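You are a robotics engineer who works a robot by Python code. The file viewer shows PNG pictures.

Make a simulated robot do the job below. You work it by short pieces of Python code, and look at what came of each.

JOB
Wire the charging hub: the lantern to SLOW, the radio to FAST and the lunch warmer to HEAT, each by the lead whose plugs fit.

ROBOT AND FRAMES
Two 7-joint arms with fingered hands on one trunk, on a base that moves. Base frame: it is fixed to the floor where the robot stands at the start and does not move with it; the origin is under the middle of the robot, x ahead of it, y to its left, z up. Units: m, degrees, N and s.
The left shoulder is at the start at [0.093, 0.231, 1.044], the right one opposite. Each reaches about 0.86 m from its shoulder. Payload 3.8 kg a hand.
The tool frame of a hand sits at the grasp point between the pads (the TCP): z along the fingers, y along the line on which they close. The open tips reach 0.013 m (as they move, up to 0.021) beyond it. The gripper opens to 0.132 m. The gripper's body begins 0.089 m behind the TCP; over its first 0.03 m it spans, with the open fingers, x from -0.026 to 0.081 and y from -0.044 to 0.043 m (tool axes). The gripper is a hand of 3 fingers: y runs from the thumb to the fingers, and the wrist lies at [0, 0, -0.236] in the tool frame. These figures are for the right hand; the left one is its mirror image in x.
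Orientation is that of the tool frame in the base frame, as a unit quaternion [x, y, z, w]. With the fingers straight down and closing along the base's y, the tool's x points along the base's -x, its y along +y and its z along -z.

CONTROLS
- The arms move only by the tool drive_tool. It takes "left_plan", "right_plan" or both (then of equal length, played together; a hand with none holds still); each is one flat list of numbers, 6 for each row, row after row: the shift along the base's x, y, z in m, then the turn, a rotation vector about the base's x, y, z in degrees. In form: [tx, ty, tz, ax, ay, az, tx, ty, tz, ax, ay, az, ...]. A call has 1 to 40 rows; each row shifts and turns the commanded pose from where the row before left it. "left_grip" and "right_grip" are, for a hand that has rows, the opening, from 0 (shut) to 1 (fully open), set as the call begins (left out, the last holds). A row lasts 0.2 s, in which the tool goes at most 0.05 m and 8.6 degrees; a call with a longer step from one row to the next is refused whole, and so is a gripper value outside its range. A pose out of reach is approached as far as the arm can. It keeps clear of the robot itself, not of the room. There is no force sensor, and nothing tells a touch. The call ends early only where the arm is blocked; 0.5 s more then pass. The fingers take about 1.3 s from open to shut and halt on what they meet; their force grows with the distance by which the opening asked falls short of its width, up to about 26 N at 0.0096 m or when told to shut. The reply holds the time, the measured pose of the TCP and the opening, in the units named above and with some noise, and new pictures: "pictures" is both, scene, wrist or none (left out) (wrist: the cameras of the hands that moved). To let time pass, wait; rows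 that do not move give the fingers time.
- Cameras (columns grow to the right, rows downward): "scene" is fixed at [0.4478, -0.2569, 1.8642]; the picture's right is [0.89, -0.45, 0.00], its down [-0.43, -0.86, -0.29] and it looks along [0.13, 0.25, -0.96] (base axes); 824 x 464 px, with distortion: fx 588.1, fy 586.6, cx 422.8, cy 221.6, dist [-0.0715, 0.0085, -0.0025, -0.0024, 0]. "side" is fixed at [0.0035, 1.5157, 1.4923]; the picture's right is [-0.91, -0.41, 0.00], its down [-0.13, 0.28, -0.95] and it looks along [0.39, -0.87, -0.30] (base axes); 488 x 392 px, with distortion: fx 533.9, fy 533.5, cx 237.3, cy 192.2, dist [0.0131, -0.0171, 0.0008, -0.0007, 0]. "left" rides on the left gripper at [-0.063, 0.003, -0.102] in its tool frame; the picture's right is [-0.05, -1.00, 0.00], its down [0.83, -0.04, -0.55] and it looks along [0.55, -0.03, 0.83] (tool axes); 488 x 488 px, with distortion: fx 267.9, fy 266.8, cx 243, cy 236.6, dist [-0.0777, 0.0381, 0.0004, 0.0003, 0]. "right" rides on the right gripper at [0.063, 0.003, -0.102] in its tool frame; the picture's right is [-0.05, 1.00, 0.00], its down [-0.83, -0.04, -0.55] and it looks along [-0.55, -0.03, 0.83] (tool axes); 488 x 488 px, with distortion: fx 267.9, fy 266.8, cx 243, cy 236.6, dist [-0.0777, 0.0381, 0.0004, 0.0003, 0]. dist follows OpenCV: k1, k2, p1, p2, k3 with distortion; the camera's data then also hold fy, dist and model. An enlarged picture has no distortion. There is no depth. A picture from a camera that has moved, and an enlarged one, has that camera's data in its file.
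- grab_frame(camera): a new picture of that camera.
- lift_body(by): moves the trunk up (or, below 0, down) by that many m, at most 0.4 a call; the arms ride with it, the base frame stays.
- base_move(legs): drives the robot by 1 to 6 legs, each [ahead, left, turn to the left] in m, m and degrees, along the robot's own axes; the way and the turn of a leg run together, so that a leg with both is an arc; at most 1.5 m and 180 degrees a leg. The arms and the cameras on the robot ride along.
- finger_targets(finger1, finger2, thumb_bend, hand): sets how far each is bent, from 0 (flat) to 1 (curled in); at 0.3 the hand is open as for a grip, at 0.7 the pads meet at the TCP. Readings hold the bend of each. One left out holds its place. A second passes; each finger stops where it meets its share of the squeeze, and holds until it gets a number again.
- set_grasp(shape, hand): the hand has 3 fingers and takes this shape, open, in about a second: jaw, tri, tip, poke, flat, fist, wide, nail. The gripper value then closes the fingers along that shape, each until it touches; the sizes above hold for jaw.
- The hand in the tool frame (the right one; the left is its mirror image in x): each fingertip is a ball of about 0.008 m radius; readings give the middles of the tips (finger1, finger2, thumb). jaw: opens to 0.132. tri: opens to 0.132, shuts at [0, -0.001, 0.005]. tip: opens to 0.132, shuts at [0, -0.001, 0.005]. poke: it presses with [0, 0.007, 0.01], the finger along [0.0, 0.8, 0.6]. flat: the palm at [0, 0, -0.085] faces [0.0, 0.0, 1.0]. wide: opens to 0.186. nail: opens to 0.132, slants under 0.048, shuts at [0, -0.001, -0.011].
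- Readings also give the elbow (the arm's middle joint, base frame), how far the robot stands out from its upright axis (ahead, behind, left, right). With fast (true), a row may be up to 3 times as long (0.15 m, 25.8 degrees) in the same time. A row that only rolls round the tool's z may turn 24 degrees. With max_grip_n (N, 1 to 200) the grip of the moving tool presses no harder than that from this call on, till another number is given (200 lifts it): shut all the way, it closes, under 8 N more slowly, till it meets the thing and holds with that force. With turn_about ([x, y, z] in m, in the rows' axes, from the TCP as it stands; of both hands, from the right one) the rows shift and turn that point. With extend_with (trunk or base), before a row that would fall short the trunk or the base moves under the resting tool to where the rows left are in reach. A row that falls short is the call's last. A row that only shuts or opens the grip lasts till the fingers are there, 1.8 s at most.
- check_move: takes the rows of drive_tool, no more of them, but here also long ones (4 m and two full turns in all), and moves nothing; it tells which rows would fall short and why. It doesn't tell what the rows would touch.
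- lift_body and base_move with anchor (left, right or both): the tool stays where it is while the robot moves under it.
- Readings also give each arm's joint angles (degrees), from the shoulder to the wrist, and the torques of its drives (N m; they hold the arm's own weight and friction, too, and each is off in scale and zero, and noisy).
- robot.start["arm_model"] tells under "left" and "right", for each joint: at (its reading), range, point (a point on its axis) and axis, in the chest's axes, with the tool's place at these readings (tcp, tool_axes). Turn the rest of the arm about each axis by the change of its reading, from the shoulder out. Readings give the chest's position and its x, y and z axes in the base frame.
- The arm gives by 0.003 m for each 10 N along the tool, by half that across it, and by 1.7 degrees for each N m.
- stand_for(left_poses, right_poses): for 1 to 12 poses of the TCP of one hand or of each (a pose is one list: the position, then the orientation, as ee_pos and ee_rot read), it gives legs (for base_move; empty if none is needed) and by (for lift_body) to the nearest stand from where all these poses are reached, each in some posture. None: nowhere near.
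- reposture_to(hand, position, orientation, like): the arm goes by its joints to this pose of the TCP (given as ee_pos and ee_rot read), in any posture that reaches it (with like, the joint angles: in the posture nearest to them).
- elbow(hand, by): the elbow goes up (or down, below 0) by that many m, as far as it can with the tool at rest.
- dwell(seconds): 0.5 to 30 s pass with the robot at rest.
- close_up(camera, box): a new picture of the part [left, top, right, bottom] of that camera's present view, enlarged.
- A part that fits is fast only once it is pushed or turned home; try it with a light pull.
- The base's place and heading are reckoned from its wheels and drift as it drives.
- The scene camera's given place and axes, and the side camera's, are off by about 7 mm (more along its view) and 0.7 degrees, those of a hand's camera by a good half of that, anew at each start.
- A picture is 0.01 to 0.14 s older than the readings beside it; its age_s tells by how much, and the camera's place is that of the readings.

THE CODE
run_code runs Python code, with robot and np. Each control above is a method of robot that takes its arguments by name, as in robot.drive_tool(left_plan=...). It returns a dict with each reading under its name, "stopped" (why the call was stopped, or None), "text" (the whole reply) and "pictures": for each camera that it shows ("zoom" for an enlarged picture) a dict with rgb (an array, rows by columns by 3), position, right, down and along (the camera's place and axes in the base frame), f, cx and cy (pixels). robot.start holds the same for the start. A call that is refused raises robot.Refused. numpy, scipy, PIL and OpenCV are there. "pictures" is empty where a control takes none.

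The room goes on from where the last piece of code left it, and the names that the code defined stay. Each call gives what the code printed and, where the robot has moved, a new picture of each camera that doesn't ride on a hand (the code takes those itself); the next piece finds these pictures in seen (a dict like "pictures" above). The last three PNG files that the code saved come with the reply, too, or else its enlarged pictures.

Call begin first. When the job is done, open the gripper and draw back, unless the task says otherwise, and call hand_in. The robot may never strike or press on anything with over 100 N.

Request:
begin()

```text
The code runs in /workdir/runs/start0.
time: 0.0
left_ee_pos: [0.4861, 0.1747, 1.1555]
left_ee_rot: [0.0, 1.0, 0.0, 0.0]
left_opening: 0.1318
left_shape: jaw
left_bend: [0.3, 0.3, 0.3]
left_fingertips: [[-0.0122, 0.0742, 0.0048], [0.0115, 0.0736, 0.0049], [-0.0005, -0.075, 0.0041]]
left_joint angles: [162.0, 63.3, -89.4, 75.3, -54.8, 115.2, -38.0]
left_joint torques: [12.92, -0.14, 6.26, -1.67, 0.07, 0.04, 0.11]
left_elbow: [0.3064, 0.3658, 1.251]
right_ee_pos: [0.4475, -0.2264, 1.0839]
right_ee_rot: [-0.001, 1.0, 0.0, 0.001]
right_opening: 0.132
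right_shape: jaw
right_bend: [0.3, 0.3, 0.3]
right_fingertips: [[0.0124, 0.0738, 0.0048], [-0.0124, 0.074, 0.0049], [0.0002, -0.0753, 0.0041]]
right_joint angles: [143.6, 77.9, -69.4, 98.5, 120.7, -115.2, -29.0]
right_joint torques: [11.04, -0.18, 5.16, -1.27, -0.13, -0.11, -0.15]
right_elbow: [0.2952, -0.4433, 1.1797]
trunk travel left (down, up): [-0.325, 0.157]
robot x, y, heading: [-0.0036, 0.001, -0.2]
stands out: [0.573, 0.283, 0.435, 0.512]
chest position: [0.0511, -0.0004, 1.0239]
chest axes: [[0.8578, 0.0, -0.514], [0.0, 1.0, 0.0], [0.514, 0.0, 0.8578]]
at 0 s; pictures: scene, side
```

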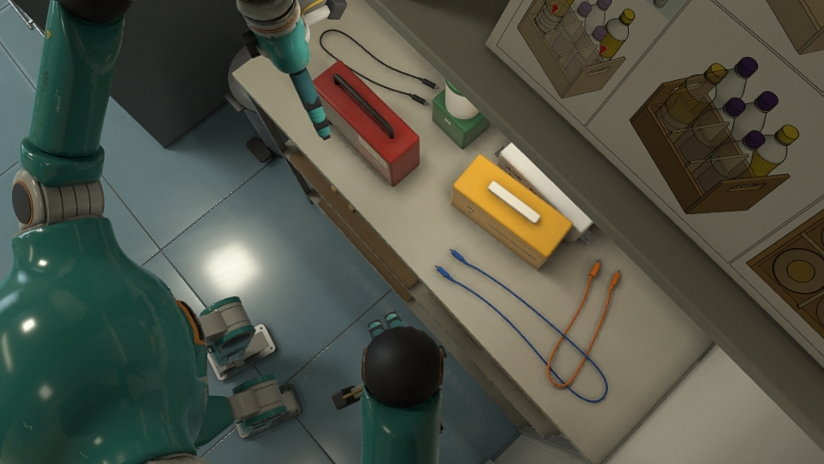

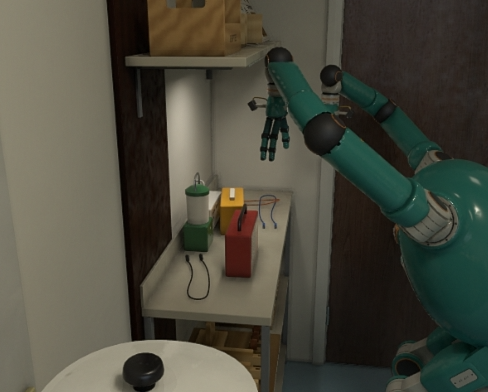

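```python
from PIL import Image
import cv2, json
def save(p,name):
    Image.fromarray(np.asarray(p['rgb']).astype('uint8')).save(name)
print(robot.start.keys())
print(robot.start['arm_model'])
r=robot.close_up(camera='scene',box=[300,20,640,300]); z=r['pictures']['zoom']; save(z,'a.png')
print({k:v for k,v in z.items() if k!='rgb'}, z['rgb'].shape)
r=robot.grab_frame(camera='left'); save(r['pictures']['left'],'b.png')
print({k:v for k,v in r['pictures']['left'].items() if k!='rgb'})
r=robot.grab_frame(camera='right'); save(r['pictures']['right'],'c.png')
```

```text
dict_keys(['stopped', 'text', 'time', 'left_ee_pos', 'left_ee_rot', 'left_opening', 'left_shape', 'left_bend', 'left_fingertips', 'left_joint angles', 'left_joint torques', 'left_elbow', 'right_ee_pos', 'right_ee_rot', 'right_opening', 'right_shape', 'right_bend', 'right_fingertips', 'right_joint angles', 'right_joint torques', 'right_elbow', 'trunk travel left (down, up)', 'robot x, y, heading', 'stands out', 'chest position', 'chest axes', 'pictures', 'arm_model'])
{'left': {'at': [161.96, 63.31, -89.36, 75.28, -54.8, 115.16, -38.03], 'range': [[-66.0, 170.0], [-23.0, 147.0], [-147.0, 147.0], [2.0, 144.0], [-164.0, 164.0], [-115.0, 115.0], [-172.0, 172.0]], 'point': [[0.02, 0.1739, 0.0], [0.0263, 0.2311, 0.038], [0.0471, 0.2789, 0.1195], [0.1018, 0.3647, 0.3231], [0.1311, 0.3176, 0.4059], [0.1838, 0.1735, 0.538], [0.212, 0.1735, 0.4908]], 'axis': [[0.0, -0.9553, -0.2955], [-0.9508, -0.0915, 0.2958], [-0.2147, -0.4938, -0.8427], [0.9533, 0.0818, -0.2908], [-0.2601, 0.7118, -0.6524], [0.675, 0.6172, 0.4043], [-0.5144, 0.0008, 0.8576]], 'slides': [False, False, False, False, False, False, False], 'tcp': [0.3053, 0.1734, 0.3353], 'tool_axes': [[-0.8576, -0.0014, -0.5144], [-0.0008, 1.0, -0.0014], [0.5144, -0.0008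, -0.8576]]}, 'right': {'at': [143.59, 77.9, -69.44, 98.49, 120.66, -115.17, -29.0], 'range': [[-66.0, 170.0], [-23.0, 147.0], [-147.0, 147.0], [2.0, 144.0], [-164.0, 164.0], [-115.0, 115.0], [-172.0, 172.0]], 'point': [[0.02, -0.1739, 0.0], [0.0321, -0.232, 0.0352], [0.0602, -0.3014, 0.0965], [0.1317, -0.4427, 0.26], [0.156, -0.3852, 0.3378], [0.1878, -0.225, 0.4573], [0.2161, -0.225, 0.4101]], 'axis': [[0.0, -0.9553, 0.2955], [0.8047, -0.1754, -0.5671], [0.2904, -0.7169, 0.6338], [-0.9353, -0.0727, 0.3462], [0.157, 0.7916, 0.5905], [0.7496, -0.4848, 0.4506], [0.5152, 0.0, -0.8571]], 'slides': [False, False, False, False, False, False, False], 'tcp': [0.3096, -0.225, 0.2547], 'tool_axes': [[-0.8571, -0.0001, -0.5152], [0.0, 1.0, -0.0001], [0.5152, 0.0, -0.8571]]}}
{'position': array([ 0.4478, -0.2569,  1.8642]), 'right': array([ 0.8922, -0.4516,  0.    ]), 'down': array([-0.4329, -0.8551, -0.2852]), 'along': array([ 0.1288,  0.2544, -0.9585]), 'f': 947.7, 'cx': 333.0, 'cy': 331.0, 'age_s': 0.05} (460, 824, 3)
{'position': array([0.5482, 0.1779, 1.2574]), 'right': array([ 0.0533, -0.9986,  0.0015]), 'down': array([-0.8312, -0.0435,  0.5543]), 'along': array([-0.5533, -0.0308, -0.8323]), 'f': 267.9, 'cx': 243.0, 'cy': 236.6, 'fy': 266.8, 'dist': array([-0.0777,  0.0381,  0.0004,  0.0003,  0.    ]), 'model': 'radial', 'age_s': 0.048}
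at 0 s; pictures: a.png, b.png, c.png
```

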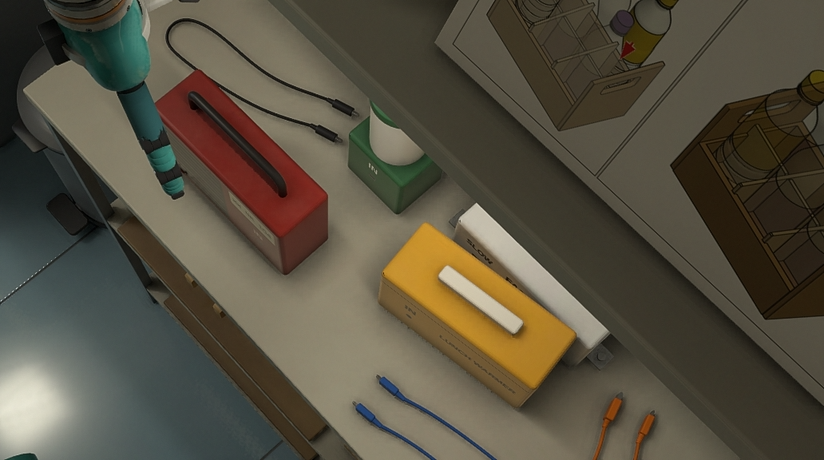

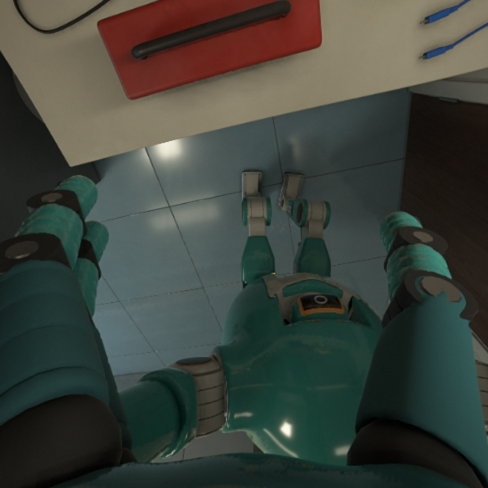

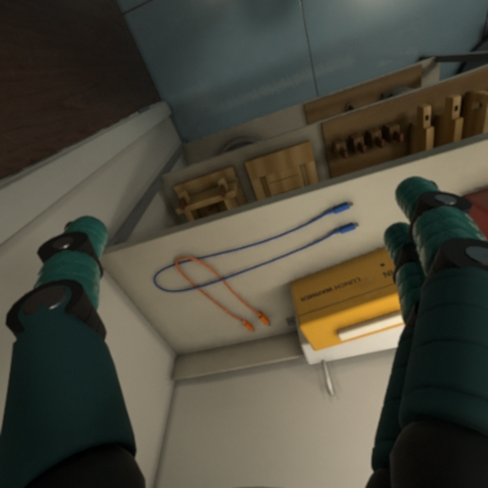

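```python
r=robot.close_up(camera='scene',box=[430,130,620,280]); z=r['pictures']['zoom']; save(z,'a.png')
r=robot.close_up(camera='scene',box=[300,20,500,190]); z=r['pictures']['zoom']; save(z,'b.png')
r=robot.close_up(camera='side',box=[130,160,310,330]); z=r['pictures']['zoom']; save(z,'c.png')
for k,p in robot.start['pictures'].items(): print(k,{a:v for a,v in p.items() if a!='rgb'})
```

```text
scene {'position': array([ 0.4478, -0.2569,  1.8642]), 'right': array([ 0.8922, -0.4516,  0.    ]), 'down': array([-0.4329, -0.8551, -0.2852]), 'along': array([ 0.1288,  0.2544, -0.9585]), 'f': 588.1, 'cx': 422.8, 'cy': 221.6, 'fy': 586.6, 'dist': array([-0.0715,  0.0085, -0.0025, -0.0024,  0.    ]), 'model': 'radial', 'age_s': 0.05}
right {'position': array([ 0.3824, -0.2212,  1.1864]), 'right': array([0.0517, 0.9987, 0.001 ]), 'down': array([ 0.8303, -0.0435,  0.5557]), 'along': array([ 0.5549, -0.0278, -0.8314]), 'f': 267.9, 'cx': 243.0, 'cy': 236.6, 'fy': 266.8, 'dist': array([-0.0777,  0.0381,  0.0004,  0.0003,  0.    ]), 'model': 'radial', 'age_s': 0.043}
left {'position': array([0.5482, 0.1779, 1.2574]), 'right': array([ 0.0533, -0.9986,  0.0015]), 'down': array([-0.8312, -0.0435,  0.5543]), 'along': array([-0.5533, -0.0308, -0.8323]), 'f': 267.9, 'cx': 243.0, 'cy': 236.6, 'fy': 266.8, 'dist': array([-0.0777,  0.0381,  0.0004,  0.0003,  0.    ]), 'model': 'radial', 'age_s': 0.048}
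side {'position': array([0.0035, 1.5157, 1.4923]), 'right': array([-0.9114, -0.4116,  0.    ]), 'down': array([-0.1252,  0.2772, -0.9526]), 'along': array([ 0.3921, -0.8682, -0.3041]), 'f': 533.9, 'cx': 237.3, 'cy': 192.2, 'fy': 533.5, 'dist': array([ 0.0131, -0.0171,  0.0008, -0.0007,  0.    ]), 'model': 'radial', 'age_s': 0.044}
at 0 s; pictures: a.png, b.png, c.png
```

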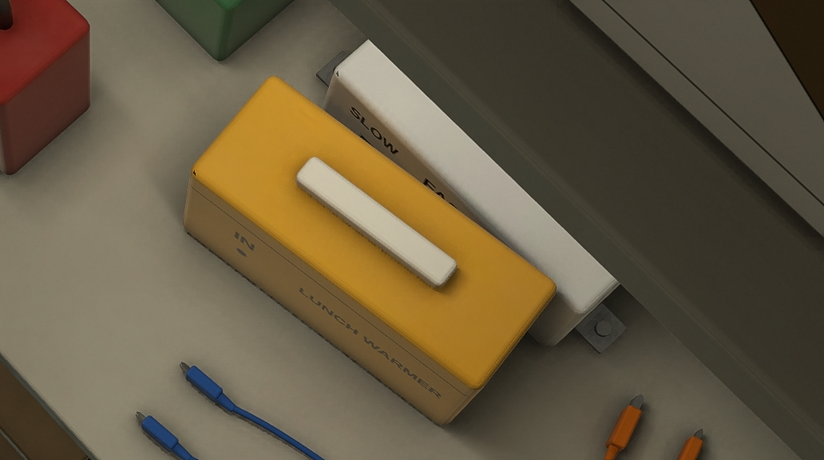

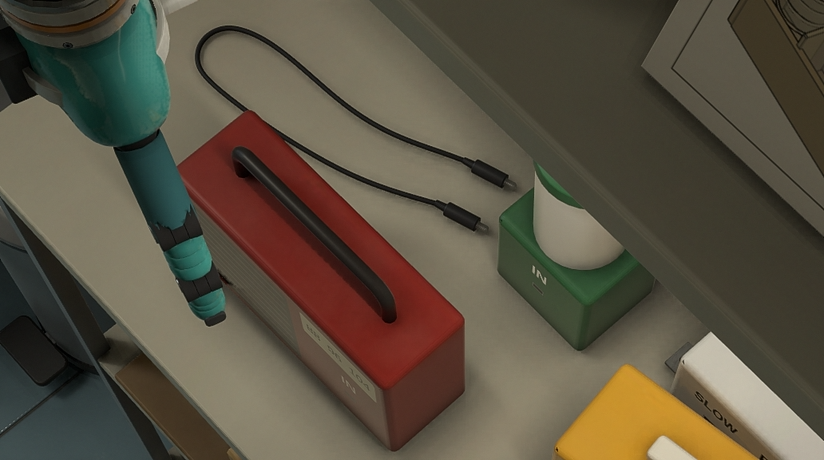

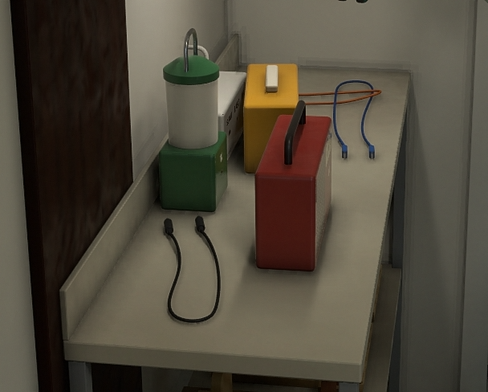

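```python
from scipy.spatial.transform import Rotation as Rot
np.set_printoptions(precision=4,suppress=True,linewidth=150)
def ray(p,u,v):
    f=p['f']; fy=p.get('fy',f)
    if p.get('dist') is not None:
        K=np.array([[f,0,p['cx']],[0,fy,p['cy']],[0,0,1.]])
        xy=cv2.undistortPointsIter(np.array([[[u,v]]],float),K,np.array(p['dist'],float),None,None,(cv2.TERM_CRITERIA_COUNT|cv2.TERM_CRITERIA_EPS,50,1e-9))[0,0]
    else: xy=[(u-p['cx'])/f,(v-p['cy'])/fy]
    d=np.array(p['along'])+xy[0]*np.array(p['right'])+xy[1]*np.array(p['down'])
    return np.array(p['position'],float),d/np.linalg.norm(d)
def onz(p,u,v,z):
    o,d=ray(p,u,v); return o+d*(z-o[2])/d[2]
def onplane(p,u,v,P0,n):
    o,d=ray(p,u,v); return o+d*((np.array(P0)-o)@n)/(d@n)
def proj(p,X):
    X=np.array(X,float)-p['position']; x=X@p['right']/(X@p['along']); y=X@p['down']/(X@p['along'])
    if p.get('dist') is not None:
        k1,k2,p1,p2,k3=p['dist']; r2=x*x+y*y; s=1+k1*r2+k2*r2*r2+k3*r2**3
        x,y=x*s+2*p1*x*y+p2*(r2+2*x*x), y*s+p1*(r2+2*y*y)+2*p2*x*y
    return np.array([p['cx']+p['f']*x,p['cy']+p.get('fy',p['f'])*y])
def tri(*obs):
    A=np.zeros((3,3));b=np.zeros(3);R=[]
    for p,u,v in obs:
        o,d=ray(p,u,v);M=np.eye(3)-np.outer(d,d);A+=M;b+=M@o;R.append((o,d))
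    X=np.linalg.solve(A,b)
    return X,[round(float(np.linalg.norm(np.cross(X-o,d))),4) for o,d in R]
S=robot.start['pictures']; sc=S['scene']; sd=S['side']; L0=S['left']; R0=S['right']
print('table corner',tri((sc,233,70),(sd,272,319),(L0,71,165)))
print('blue1',tri((sc,441,270),(R0,342,208),(L0,435,52)))
print('blue2',tri((sc,456,255),(R0,347,229),(L0,437,15)))
print('or1',tri((sc,595,269),(R0,263,318)))
print('or2',tri((sc,615,278),(R0,247,325)))
```

```text
table corner (array([0.3887, 0.4689, 0.823 ]), [0.0077, 0.0024, 0.0067])
blue1 (array([ 0.5764, -0.0799,  0.83  ]), [0.0023, 0.0013, 0.0017])
blue2 (array([ 0.614 , -0.066 ,  0.8286]), [0.0021, 0.0014, 0.001])
or1 (array([ 0.825 , -0.2029,  0.8272]), [0.0001, 0.0001])
or2 (array([ 0.8501, -0.2352,  0.8239]), [0.0013, 0.0013])
at 0 s; pictures: none, as the robot has not moved
```

```python
for n,(u,v) in dict(tFL=(233,70),tedge=(420,278),tFR=(592,463),tBR=(716,346),radio_b=(393,186),radio_b2=(418,166),lant_f=(462,149),lant_l=(433,118),warm_fr=(540,269),warm_fl=(452,205),hub_fr=(569,243),tab=(586,237),blk1=(420,100),blk2=(430,83),blkloop=(322,35),blueloop=(600,400),orloop=(560,387)).items():
    print(n,onz(sc,u,v,0.82))
print('warm top', tri((sc,479,155),(sd,221,196)), tri((sc,453,186),(sd,243,196)))
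print('shelf', tri((sc,717,346),(sd,280,42)))
for z in (1.3,1.35,1.4): print(z,onz(sc,366,0,z),onz(sc,717,346,z),onz(sc,824,440,z), onz(sd,236,58,z),onz(sd,126,58,z))
def topview(p,z,x0=0.3,x1=1.1,y0=-0.6,y1=0.7,s=700):
    xs=np.arange(x1,x0,-1/s); ys=np.arange(y1,y0,-1/s)
    X,Y=np.meshgrid(xs,ys,indexing='ij'); P=np.stack([X,Y,np.full_like(X,z)],-1).reshape(-1,3)
    uv=proj(p,P).T.reshape(X.shape+(2,)).astype('float32')
    return cv2.remap(np.asarray(p['rgb']),uv[...,0],uv[...,1],cv2.INTER_CUBIC)
im=topview(sc,0.82).copy()
for x in np.arange(0.3,1.11,0.1):
    r_=int((1.1-x)*700); cv2.line(im,(0,r_),(im.shape[1],r_),(255,255,0),1); cv2.putText(im,'%.1f'%x,(0,r_-2),0,0.4,(255,255,255))
for y in np.arange(-0.6,0.71,0.1):
    c_=int((0.7-y)*700); cv2.line(im,(c_,0),(c_,im.shape[0]),(255,255,0),1); cv2.putText(im,'%.1f'%y,(c_,10),0,0.4,(255,255,255))
Image.fromarray(im).save('a.png')
r=robot.close_up(camera='side',box=[100,0,400,240]); z=r['pictures']['zoom']; save(z,'c.png')
```

```text
tFL [0.3903 0.48   0.82  ]
tedge [ 0.5356 -0.0724  0.82  ]
tFR [ 0.6505 -0.4883  0.82  ]
tBR [ 0.9502 -0.4241  0.82  ]
radio_b [0.5697 0.1083 0.82  ]
radio_b2 [0.63   0.1233 0.82  ]
lant_f [0.7215 0.1165 0.82  ]
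lant_l [0.7018 0.2004 0.82  ]
warm_fr [ 0.7375 -0.1565  0.82  ]
warm_fl [0.6515 0.0245 0.82  ]
hub_fr [ 0.81   -0.1385  0.82  ]
tab [ 0.8442 -0.1431  0.82  ]
blk1 [0.6969 0.2471 0.82  ]
blk2 [0.7319 0.272  0.82  ]
blkloop [0.5846 0.4725 0.82  ]
blueloop [ 0.7156 -0.4054  0.82  ]
orloop [ 0.6648 -0.3541  0.82  ]
warm top (array([0.7146, 0.0491, 0.9561]), [0.0086, 0.0086]) (array([0.65  , 0.0195, 0.9565]), [0.0087, 0.0087])
shelf (array([ 0.6658, -0.3268,  1.4229]), [0.0047, 0.0047])
1.3 [0.5852 0.1571 1.3   ] [ 0.7202 -0.3477  1.3   ] [ 0.7642 -0.4714  1.3   ] [ 1.2726 -1.277   1.3   ] [ 1.8275 -1.0189  1.3   ]
1.35 [0.573  0.1204 1.35  ] [ 0.696  -0.3397  1.35  ] [ 0.7361 -0.4524  1.35  ] [ 0.9426 -0.5509  1.35  ] [ 1.3533 -0.3599  1.35  ]
1.4 [0.5608 0.0837 1.4   ] [ 0.6719 -0.3316  1.4   ] [ 0.7081 -0.4334  1.4   ] [0.6126 0.1753 1.4   ] [0.879  0.2992 1.4   ]
at 0 s; pictures: a.png, c.png
```

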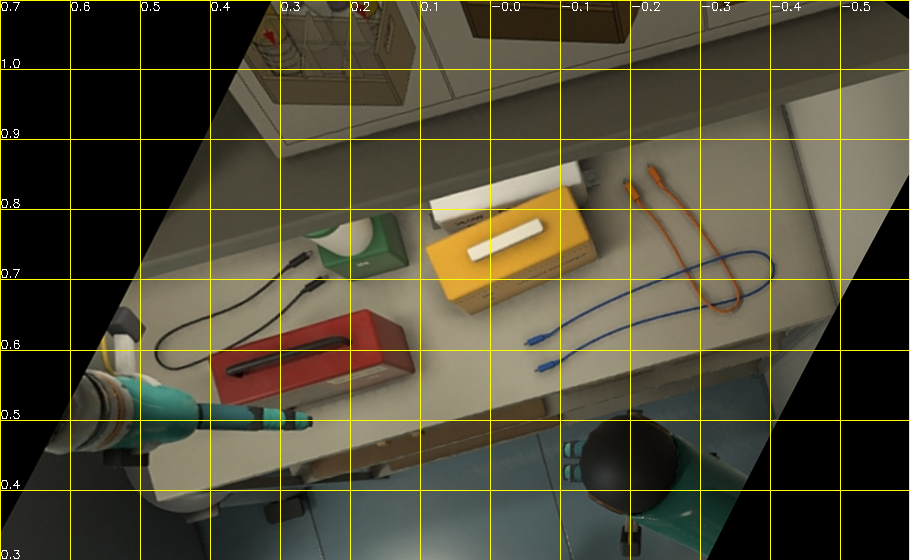

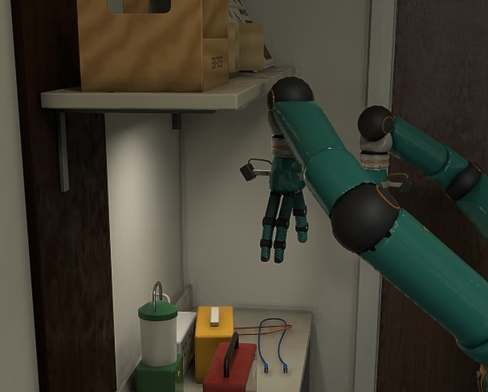

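```python
def zoom(cam,box,name=None,flip=False):
    r=robot.close_up(camera=cam,box=[float(b) for b in box]); z=r['pictures']['zoom']
    if name: save(z,name)
    return z
def zc(cam,u,v,w,h=None,name=None):
    h=h or w
    return zoom(cam,[u-w/2,v-h/2,u+w/2,v+h/2],name)
zs=[zc('scene',450,263,70,40),zc('scene',605,272,70,40),zc('scene',425,92,70,40),zc('scene',452,124,70,40)]
print([ (z['rgb'].shape,z['f']) for z in zs])
Image.fromarray(np.vstack([np.hstack([zs[0]['rgb'],zs[1]['rgb']]),np.hstack([zs[2]['rgb'],zs[3]['rgb']])])).save('a.png')
z=zoom('right',[310,190,400,280],'b.png')
z=zoom('left',[400,0,480,80],'c.png')
```

```text
[((460, 824, 3), 6714.2), ((460, 824, 3), 6596.2), ((460, 824, 3), 6684.3), ((460, 824, 3), 6684.3)]
at 0 s; pictures: a.png, b.png, c.png
```

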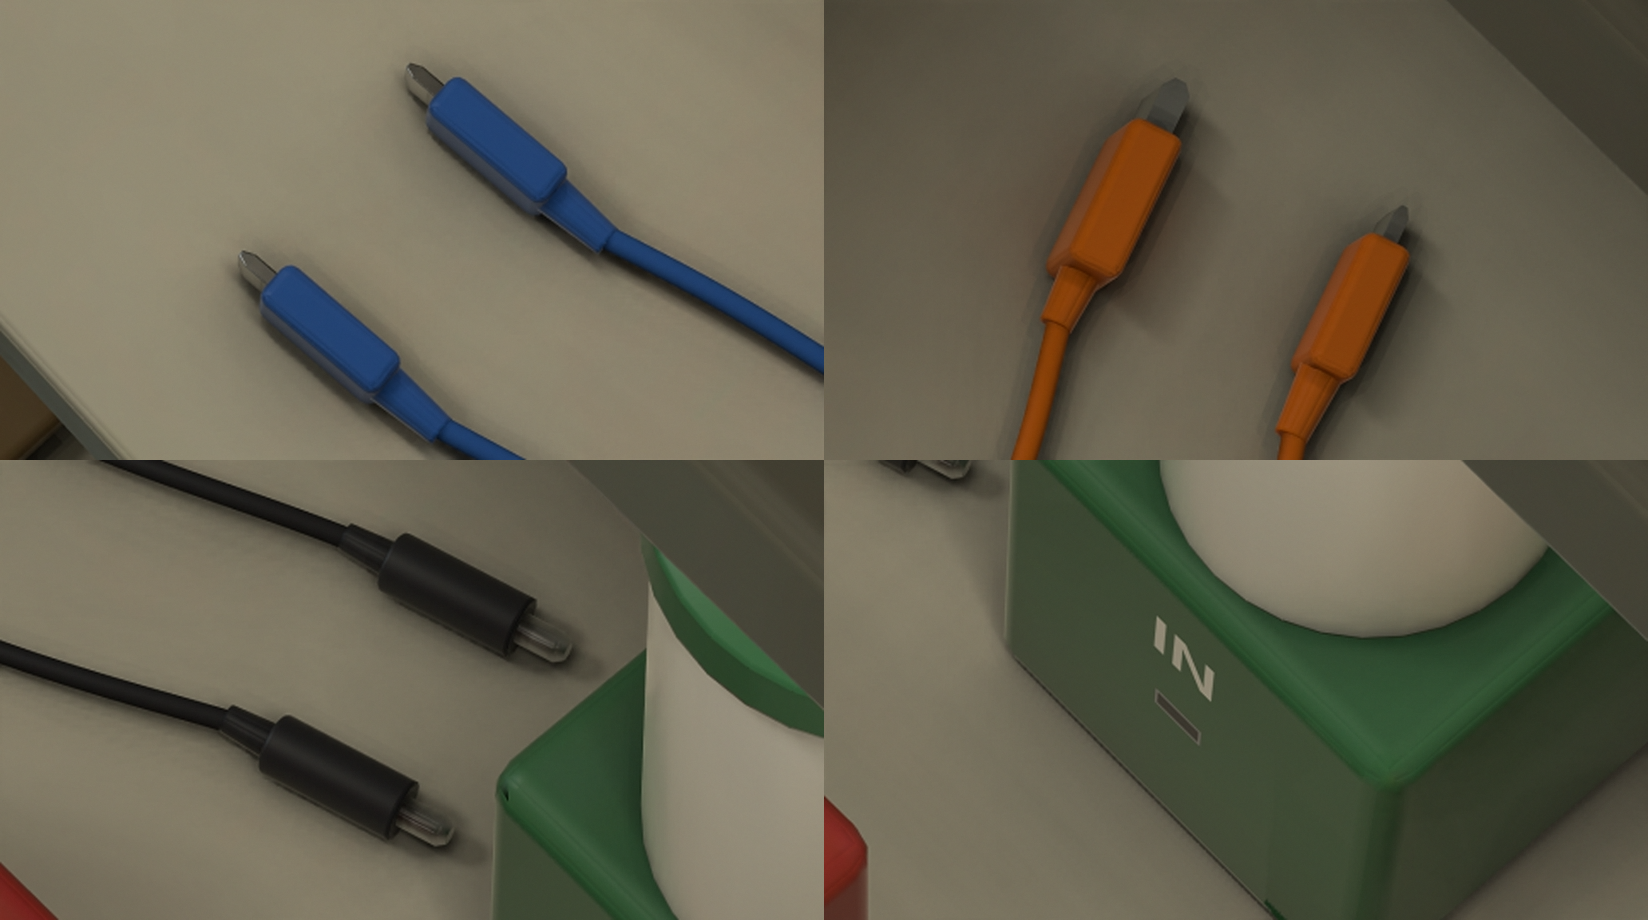

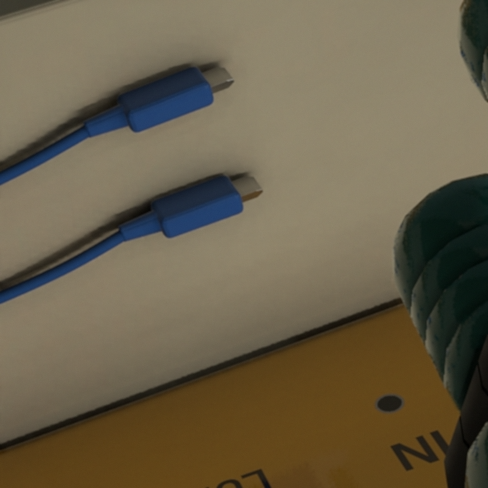

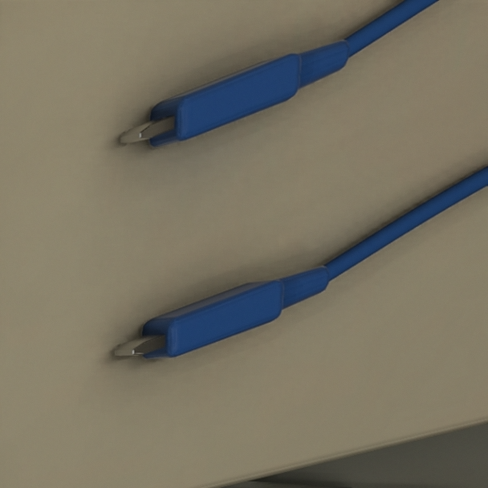

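```python
TH=np.radians(15.0)
A=np.array([np.cos(TH),np.sin(TH),0]); B=np.array([-np.sin(TH),np.cos(TH),0]); Z=np.array([0,0,1.])
TM=np.stack([A,B,Z],1)
def W(a,b,z): return a*A+b*B+z*Z
def T(p): return TM.T@np.array(p)
ST={'r':robot.start}
def upd(r):
    if 'left_ee_pos' in r: ST['r']=r
    return r
def pose(h):
    r=ST['r']; return np.array(r[h+'_ee_pos'],float),Rot.from_quat(r[h+'_ee_rot']).as_matrix()
def rv(axis,deg): return Rot.from_rotvec(np.array(axis,float)/np.linalg.norm(axis)*np.radians(deg)).as_matrix()
def ori(h,yaw=0,tilt=0,roll=0):
    # camera behind, looking along heading (table A turned by yaw); tilt leans the wrist back
    R=np.stack([-A,B,-Z],1) if h=='right' else np.stack([A,-B,-Z],1)
    return rv(Z,yaw)@rv(A,roll)@rv(B,-tilt)@R
CMD={h:pose(h) for h in('left','right')}
def rows_to(p0,R0,p1,R1,step=0.03,dstep=7,nmin=1):
    d=np.array(p1)-p0; w=Rot.from_matrix(R1@R0.T).as_rotvec(degrees=True)
    n=int(max(nmin,np.ceil(np.linalg.norm(d)/step),np.ceil(np.linalg.norm(w)/dstep)))
    return [list(d/n)+list(w/n)]*n
def show(h):
    r=ST['r']; p,R=pose(h)
    print(h,'T',T(p),'err mm',(T(p-CMD[h][0])*1000).round(1),'rot err',Rot.from_matrix(R@CMD[h][1].T).as_rotvec(degrees=True).round(1),'open',r[h+'_opening'],'J',r[h+'_joint angles'],'elbow',T(r[h+'_elbow']).round(3),'stopped',r['stopped'])
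def go(h,p=None,R=None,step=0.03,dstep=7,grip=None,nmin=1,quiet=False,**kw):
    p0,R0=CMD[h]
    p=p0 if p is None else np.array(p,float); R=R0 if R is None else R
    rows=rows_to(p0,R0,p,R,step,dstep,nmin)
    for i in range(0,len(rows),40):
        a={h+'_plan':[float(x) for r_ in rows[i:i+40] for x in r_]}
        if grip is not None: a[h+'_grip']=float(grip)
        r=upd(robot.drive_tool(**a,**kw))
        if r['stopped']: break
    CMD[h]=(p,R)
    if r['stopped']:
        show(h); print(r['text'][:600]); CMD[h]=pose(h)
    elif not quiet: show(h)
    return r
def chk(h,*wps):
    p0,R0=CMD[h]; rows=[]
    for p,R in wps:
        rows+=rows_to(p0,R0,p,R,1,90); p0,R0=np.array(p),R
    r=robot.check_move(**{h+'_plan':[float(x) for r_ in rows for x in r_]}); print(r['text']); return r
def grab(cam,name=None):
    p=robot.grab_frame(camera=cam)['pictures'][cam]
    if name: save(p,name)
    return p
print(T(pose('right')[0]),T(pose('left')[0]))
chk('right',(W(0.48,-0.23,0.97),ori('right')))
r=go('right',W(0.48,-0.23,0.97),ori('right'))
print(r['text'])
P1=grab('right','a.png')
```

```text
[ 0.3737 -0.3345  1.0839] [0.5148 0.0429 1.1555]
every row is in reach
right fingertips at the last pose, as now bent (base frame): [[0.493, -0.028, 0.965], [0.516, -0.022, 0.965], [0.543, -0.169, 0.966]]
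right T [ 0.4813 -0.2292  0.9684] err mm [ 1.3  0.8 -1.6] rot err [-0.1 -0.  -0.3] open 0.132 J [135.3, 56.9, -77.1, 90.7, 109.8, -99.1, -39.2] elbow [ 0.274 -0.437  1.151] stopped None
time: 1.9
left_ee_pos: [0.4862, 0.1748, 1.1554]
left_ee_rot: [0.0, 1.0, 0.0, 0.0]
left_opening: 0.1318
left_shape: jaw
left_bend: [0.3, 0.3, 0.3]
left_fingertips: [[-0.0122, 0.0742, 0.0048], [0.0115, 0.0736, 0.0049], [-0.0005, -0.075, 0.0041]]
left_joint angles: [161.8, 63.4, -89.4, 75.5, -54.8, 115.0, -38.0]
left_joint torques: [12.93, 0.24, 6.73, -1.77, 0.13, 0.02, 0.12]
left_elbow: [0.3057, 0.3651, 1.2518]
right_ee_pos: [0.5242, -0.0968, 0.9684]
right_ee_rot: [-0.128, 0.992, -0.001, 0.0]
right_opening: 0.132
right_shape: jaw
right_bend: [0.3, 0.3, 0.3]
right_fingertips: [[0.0124, 0.0738, 0.0048], [-0.0124, 0.074, 0.0049], [0.0002, -0.0753, 0.0041]]
right_joint angles: [135.3, 56.9, -77.1, 90.7, 109.8, -99.1, -39.2]
right_joint torques: [15.69, 3.3, 5.87, -0.72, -0.25, -0.07, -0.07]
right_elbow: [0.3775, -0.351, 1.1512]
right joints allow a turn about the tool's z of: [220.0, -130.0]
trunk travel left (down, up): [-0.325, 0.157]
robot x, y, heading: [-0.0036, 0.001, -0.2]
stands out: [0.573, 0.283, 0.436, 0.414]
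chest position: [0.0499, 0.0011, 1.0258]
chest axes: [[0.8585, -0.0001, -0.5129], [0.0, 1.0, -0.0001], [0.5129, 0.0001, 0.8585]]
at 2 s; pictures: scene, side, a.png
```

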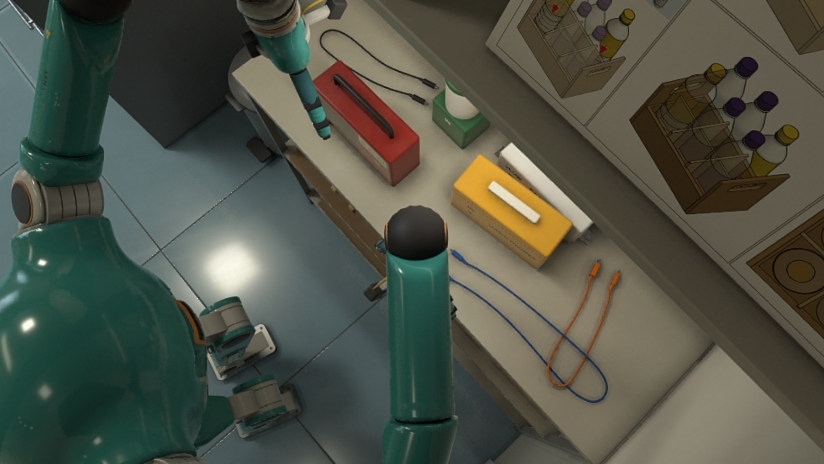

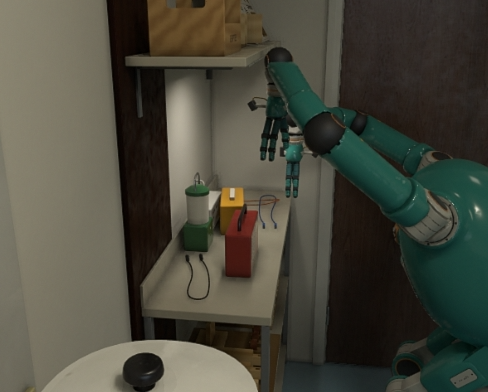

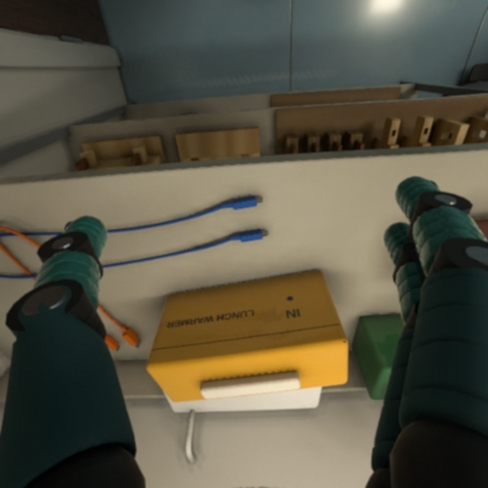

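```python
r=go('left',W(0.40,0.08,1.15))
r=go('left',W(0.38,0.10,1.0))
print([l for l in r['text'].split('\n') if 'allow' in l])
def flip(im): return np.ascontiguousarray(im[::-1,::-1])
z1=zc('right',245,218,80); z2=zc('right',290,302,60)
Image.fromarray(np.hstack([flip(z1['rgb']),flip(z2['rgb'])])).save('a.png')
```

```text
left T [0.3983 0.0791 1.1489] err mm [-1.7 -0.9 -1.1] rot err [ 0.  -0.2  0.1] open 0.1318 J [163.7, 75.3, -78.6, 101.6, -44.0, 115.0, -17.2] elbow [0.365 0.34  1.239] stopped None
left T [0.3775 0.098  1.0013] err mm [-2.5 -2.   1.3] rot err [0. 0. 0.] open 0.1318 J [147.9, 86.8, -76.4, 130.1, -51.6, 97.8, -11.4] elbow [0.372 0.392 1.178] stopped None
["left joints allow a turn about the tool's z of: [170.0, -190.0]"]
at 5 s; pictures: scene, side, a.png
```

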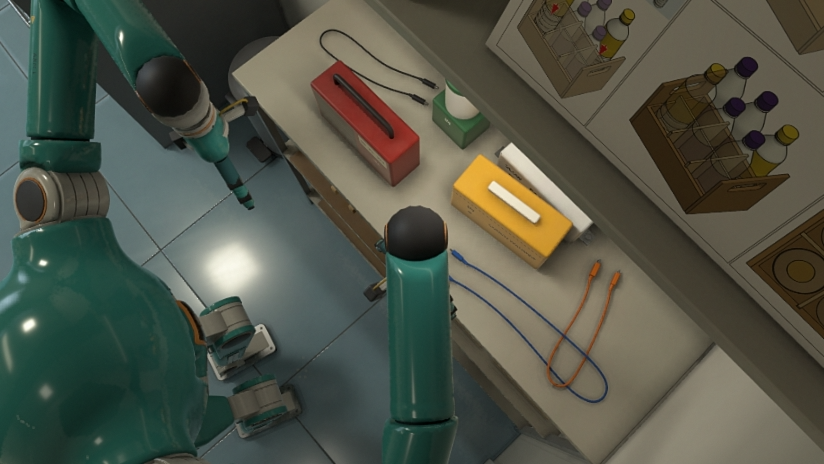

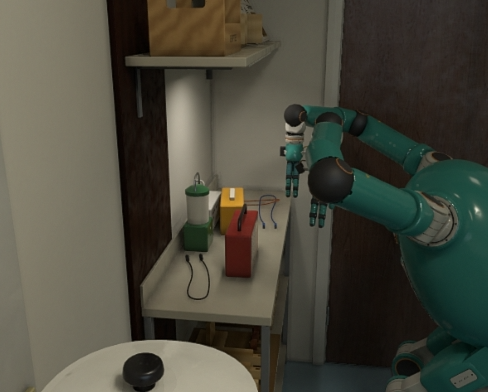

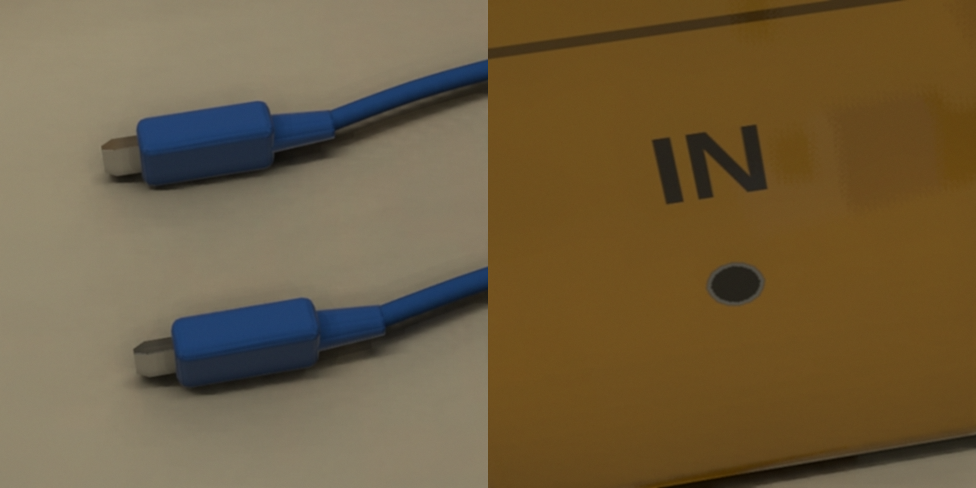

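```python
r=go('left',W(0.36,0.25,1.0))
r=go('right',W(0.45,-0.09,0.96),ori('right',0,25))
P2=grab('right'); Image.fromarray(flip(P2['rgb'])).save('a.png')
```

```text
left T [0.3577 0.2495 0.9996] err mm [-2.3 -0.5 -0.4] rot err [-0.2 -0.1  0. ] open 0.1318 J [144.4, 118.7, -71.0, 135.9, -49.5, 110.1, -34.2] elbow [0.243 0.499 1.114] stopped None
right T [ 0.4521 -0.0881  0.9626] err mm [2.1 1.9 2.6] rot err [0.  0.2 0.1] open 0.132 J [143.2, 47.5, -78.0, 115.2, 91.8, -84.5, -4.5] elbow [ 0.293 -0.383  1.179] stopped None
at 8 s; pictures: scene, side, a.png
```

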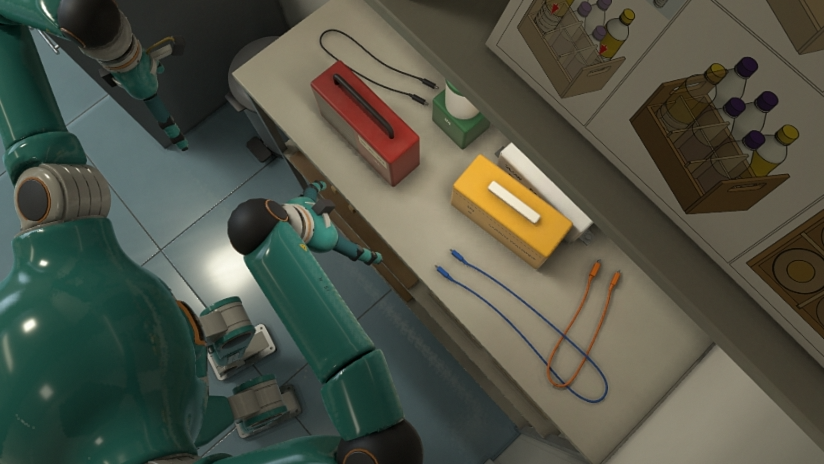

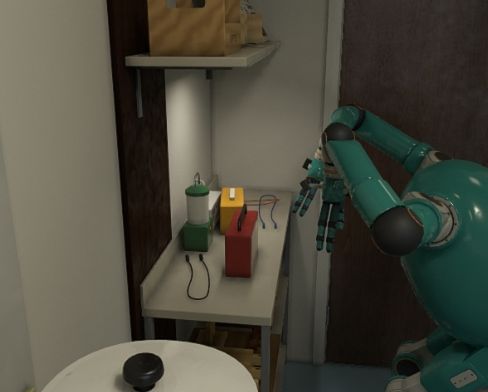

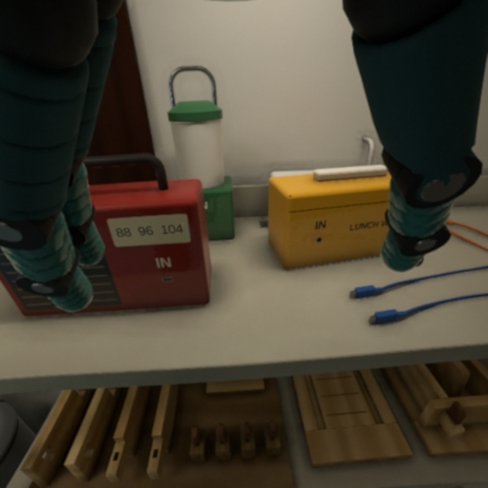

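```python
def fz(cam,u,v,w):  # u,v in the flipped picture
    return zc(cam,487-u,487-v,w)
def zat(cam,p,X,w):
    u,v=proj(p,X); return zc(cam,u,v,w)
def side(ims,name,fl=True): Image.fromarray(np.hstack([flip(i['rgb']) if fl else i['rgb'] for i in ims])).save(name)
zr1=fz('right',166,276,40)
r=go('right',W(0.50,-0.16,0.96),ori('right',10,25))
P3=grab('right')
zl1=zat('right',P3,W(0.727,-0.03,0.865),50)
side([zr1,zl1,P3],'a.png')
```

```text
right T [ 0.5013 -0.159   0.9611] err mm [1.3 1.  1.1] rot err [-0.1  0.  -0.2] open 0.132 J [136.4, 58.5, -77.4, 110.8, 91.3, -79.3, -30.0] elbow [ 0.266 -0.442  1.153] stopped None
at 9 s; pictures: scene, side, a.png
```

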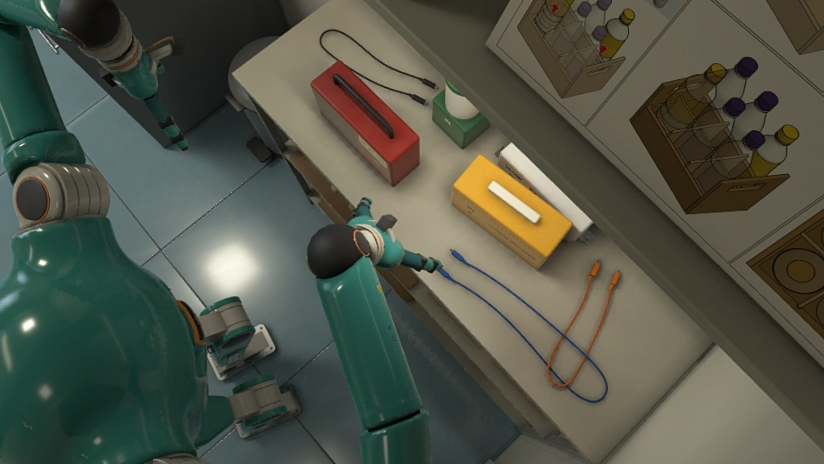

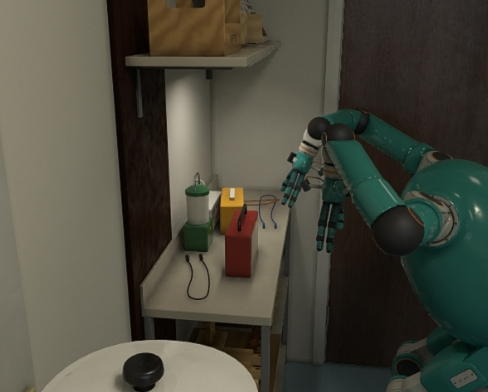

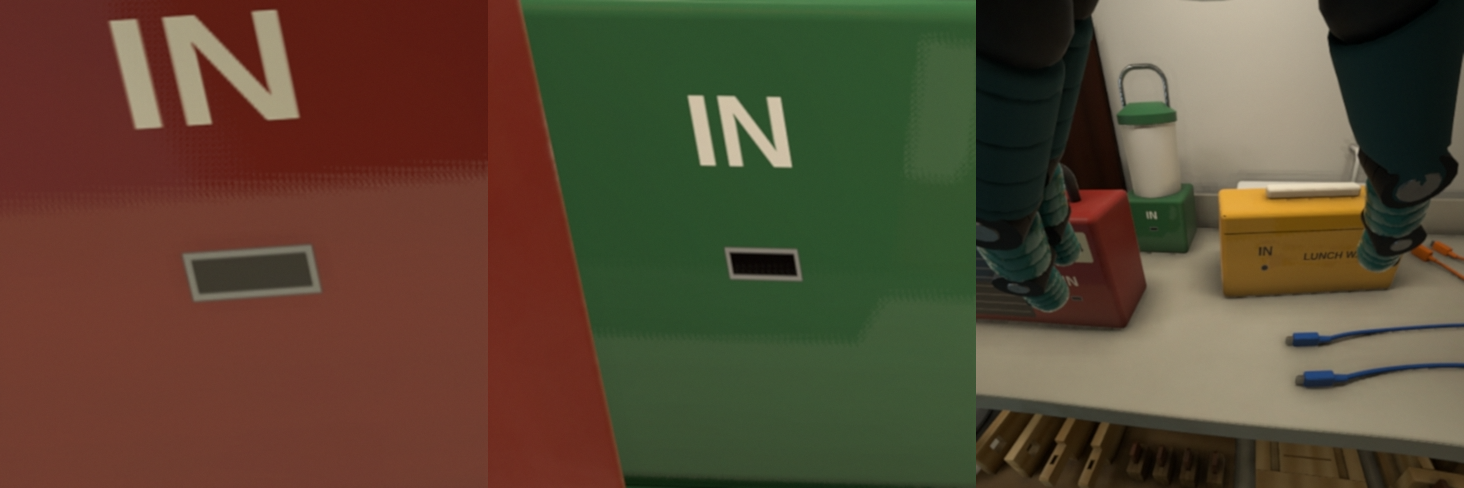

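```python
r=go('right',W(0.45,-0.16,0.98),ori('right',0,25))
ims=[];ims2=[]
for sh in ['jaw','tri','tip','nail']:
    r=upd(robot.set_grasp(shape=sh,hand='right'))
    print(sh,'open',r['right_fingertips'],r['right_bend'])
    for g in (0.3,0.1):
        r=go('right',grip=g,quiet=True,nmin=2)
        print(sh,g,r['right_opening'],r['right_fingertips'],r['right_bend'])
    ims.append(grab('right'))
    p,_=pose('right'); u,v=proj(sc,p+np.array([0,0,0.04])); ims2.append(zc('scene',u-10,v,120,100))
side(ims,'a.png')
side([{'rgb':cv2.resize(i['rgb'],None,fx=0.6,fy=0.6)} for i in ims2],'b.png',False)
```

```text
right T [ 0.4508 -0.1616  0.9825] err mm [ 0.8 -1.6  2.5] rot err [-0.  -0.2  0.2] open 0.132 J [140.8, 60.5, -75.6, 119.4, 93.8, -85.3, -13.5] elbow [ 0.253 -0.447  1.177] stopped None
jaw open [[0.0124, 0.0738, 0.0048], [-0.0124, 0.074, 0.0049], [0.0002, -0.0753, 0.0041]] [0.3, 0.3, 0.3]
jaw 0.3 0.0401 [[0.0121, 0.0264, 0.0052], [-0.0117, 0.0276, 0.0057], [-0.0008, -0.028, 0.0032]] [0.58, 0.58, 0.58]
jaw 0.1 0.0124 [[0.0121, 0.0131, 0.0052], [-0.0124, 0.0129, 0.0048], [0.0003, -0.0134, 0.0028]] [0.67, 0.67, 0.67]
tri open [[0.0121, 0.0726, 0.0065], [-0.0121, 0.073, 0.0057], [0.0003, -0.0729, 0.0053]] [0.31, 0.31, 0.32]
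tri 0.3 0.0392 [[0.0118, 0.0286, 0.0051], [-0.0126, 0.028, 0.0049], [0.0001, -0.0292, 0.0042]] [0.58, 0.58, 0.58]
tri 0.1 0.0128 [[0.012, 0.0141, 0.0052], [-0.0109, 0.0138, 0.0048], [-0.0004, -0.015, 0.0044]] [0.66, 0.66, 0.66]
tip open [[0.0124, 0.0718, 0.0067], [-0.0126, 0.072, 0.0058], [0.0002, -0.0742, 0.0043]] [0.31, 0.31, 0.32]
tip 0.3 0.0383 [[0.0121, 0.0264, 0.0047], [-0.0123, 0.0269, 0.0055], [0.0004, -0.028, 0.004]] [0.59, 0.59, 0.58]
tip 0.1 0.0134 [[0.0123, 0.0141, 0.0053], [-0.0117, 0.0149, 0.005], [-0.0006, -0.0155, 0.0043]] [0.66, 0.66, 0.66]
nail open [[0.0118, 0.0718, 0.005], [-0.012, 0.0712, 0.0062], [-0.0001, -0.0732, 0.0055]] [0.31, 0.31, 0.31]
nail 0.3 0.0398 [[0.0121, 0.0277, -0.0111], [-0.0119, 0.0283, -0.0101], [0.0004, -0.0288, -0.0108]] [0.62, 0.62, 0.45]
nail 0.1 0.0124 [[0.0121, 0.0144, -0.0113], [-0.0116, 0.014, -0.0104], [0.0002, -0.0153, -0.0132]] [0.72, 0.72, 0.56]
at 29 s; pictures: scene, side, a.png, b.png
```

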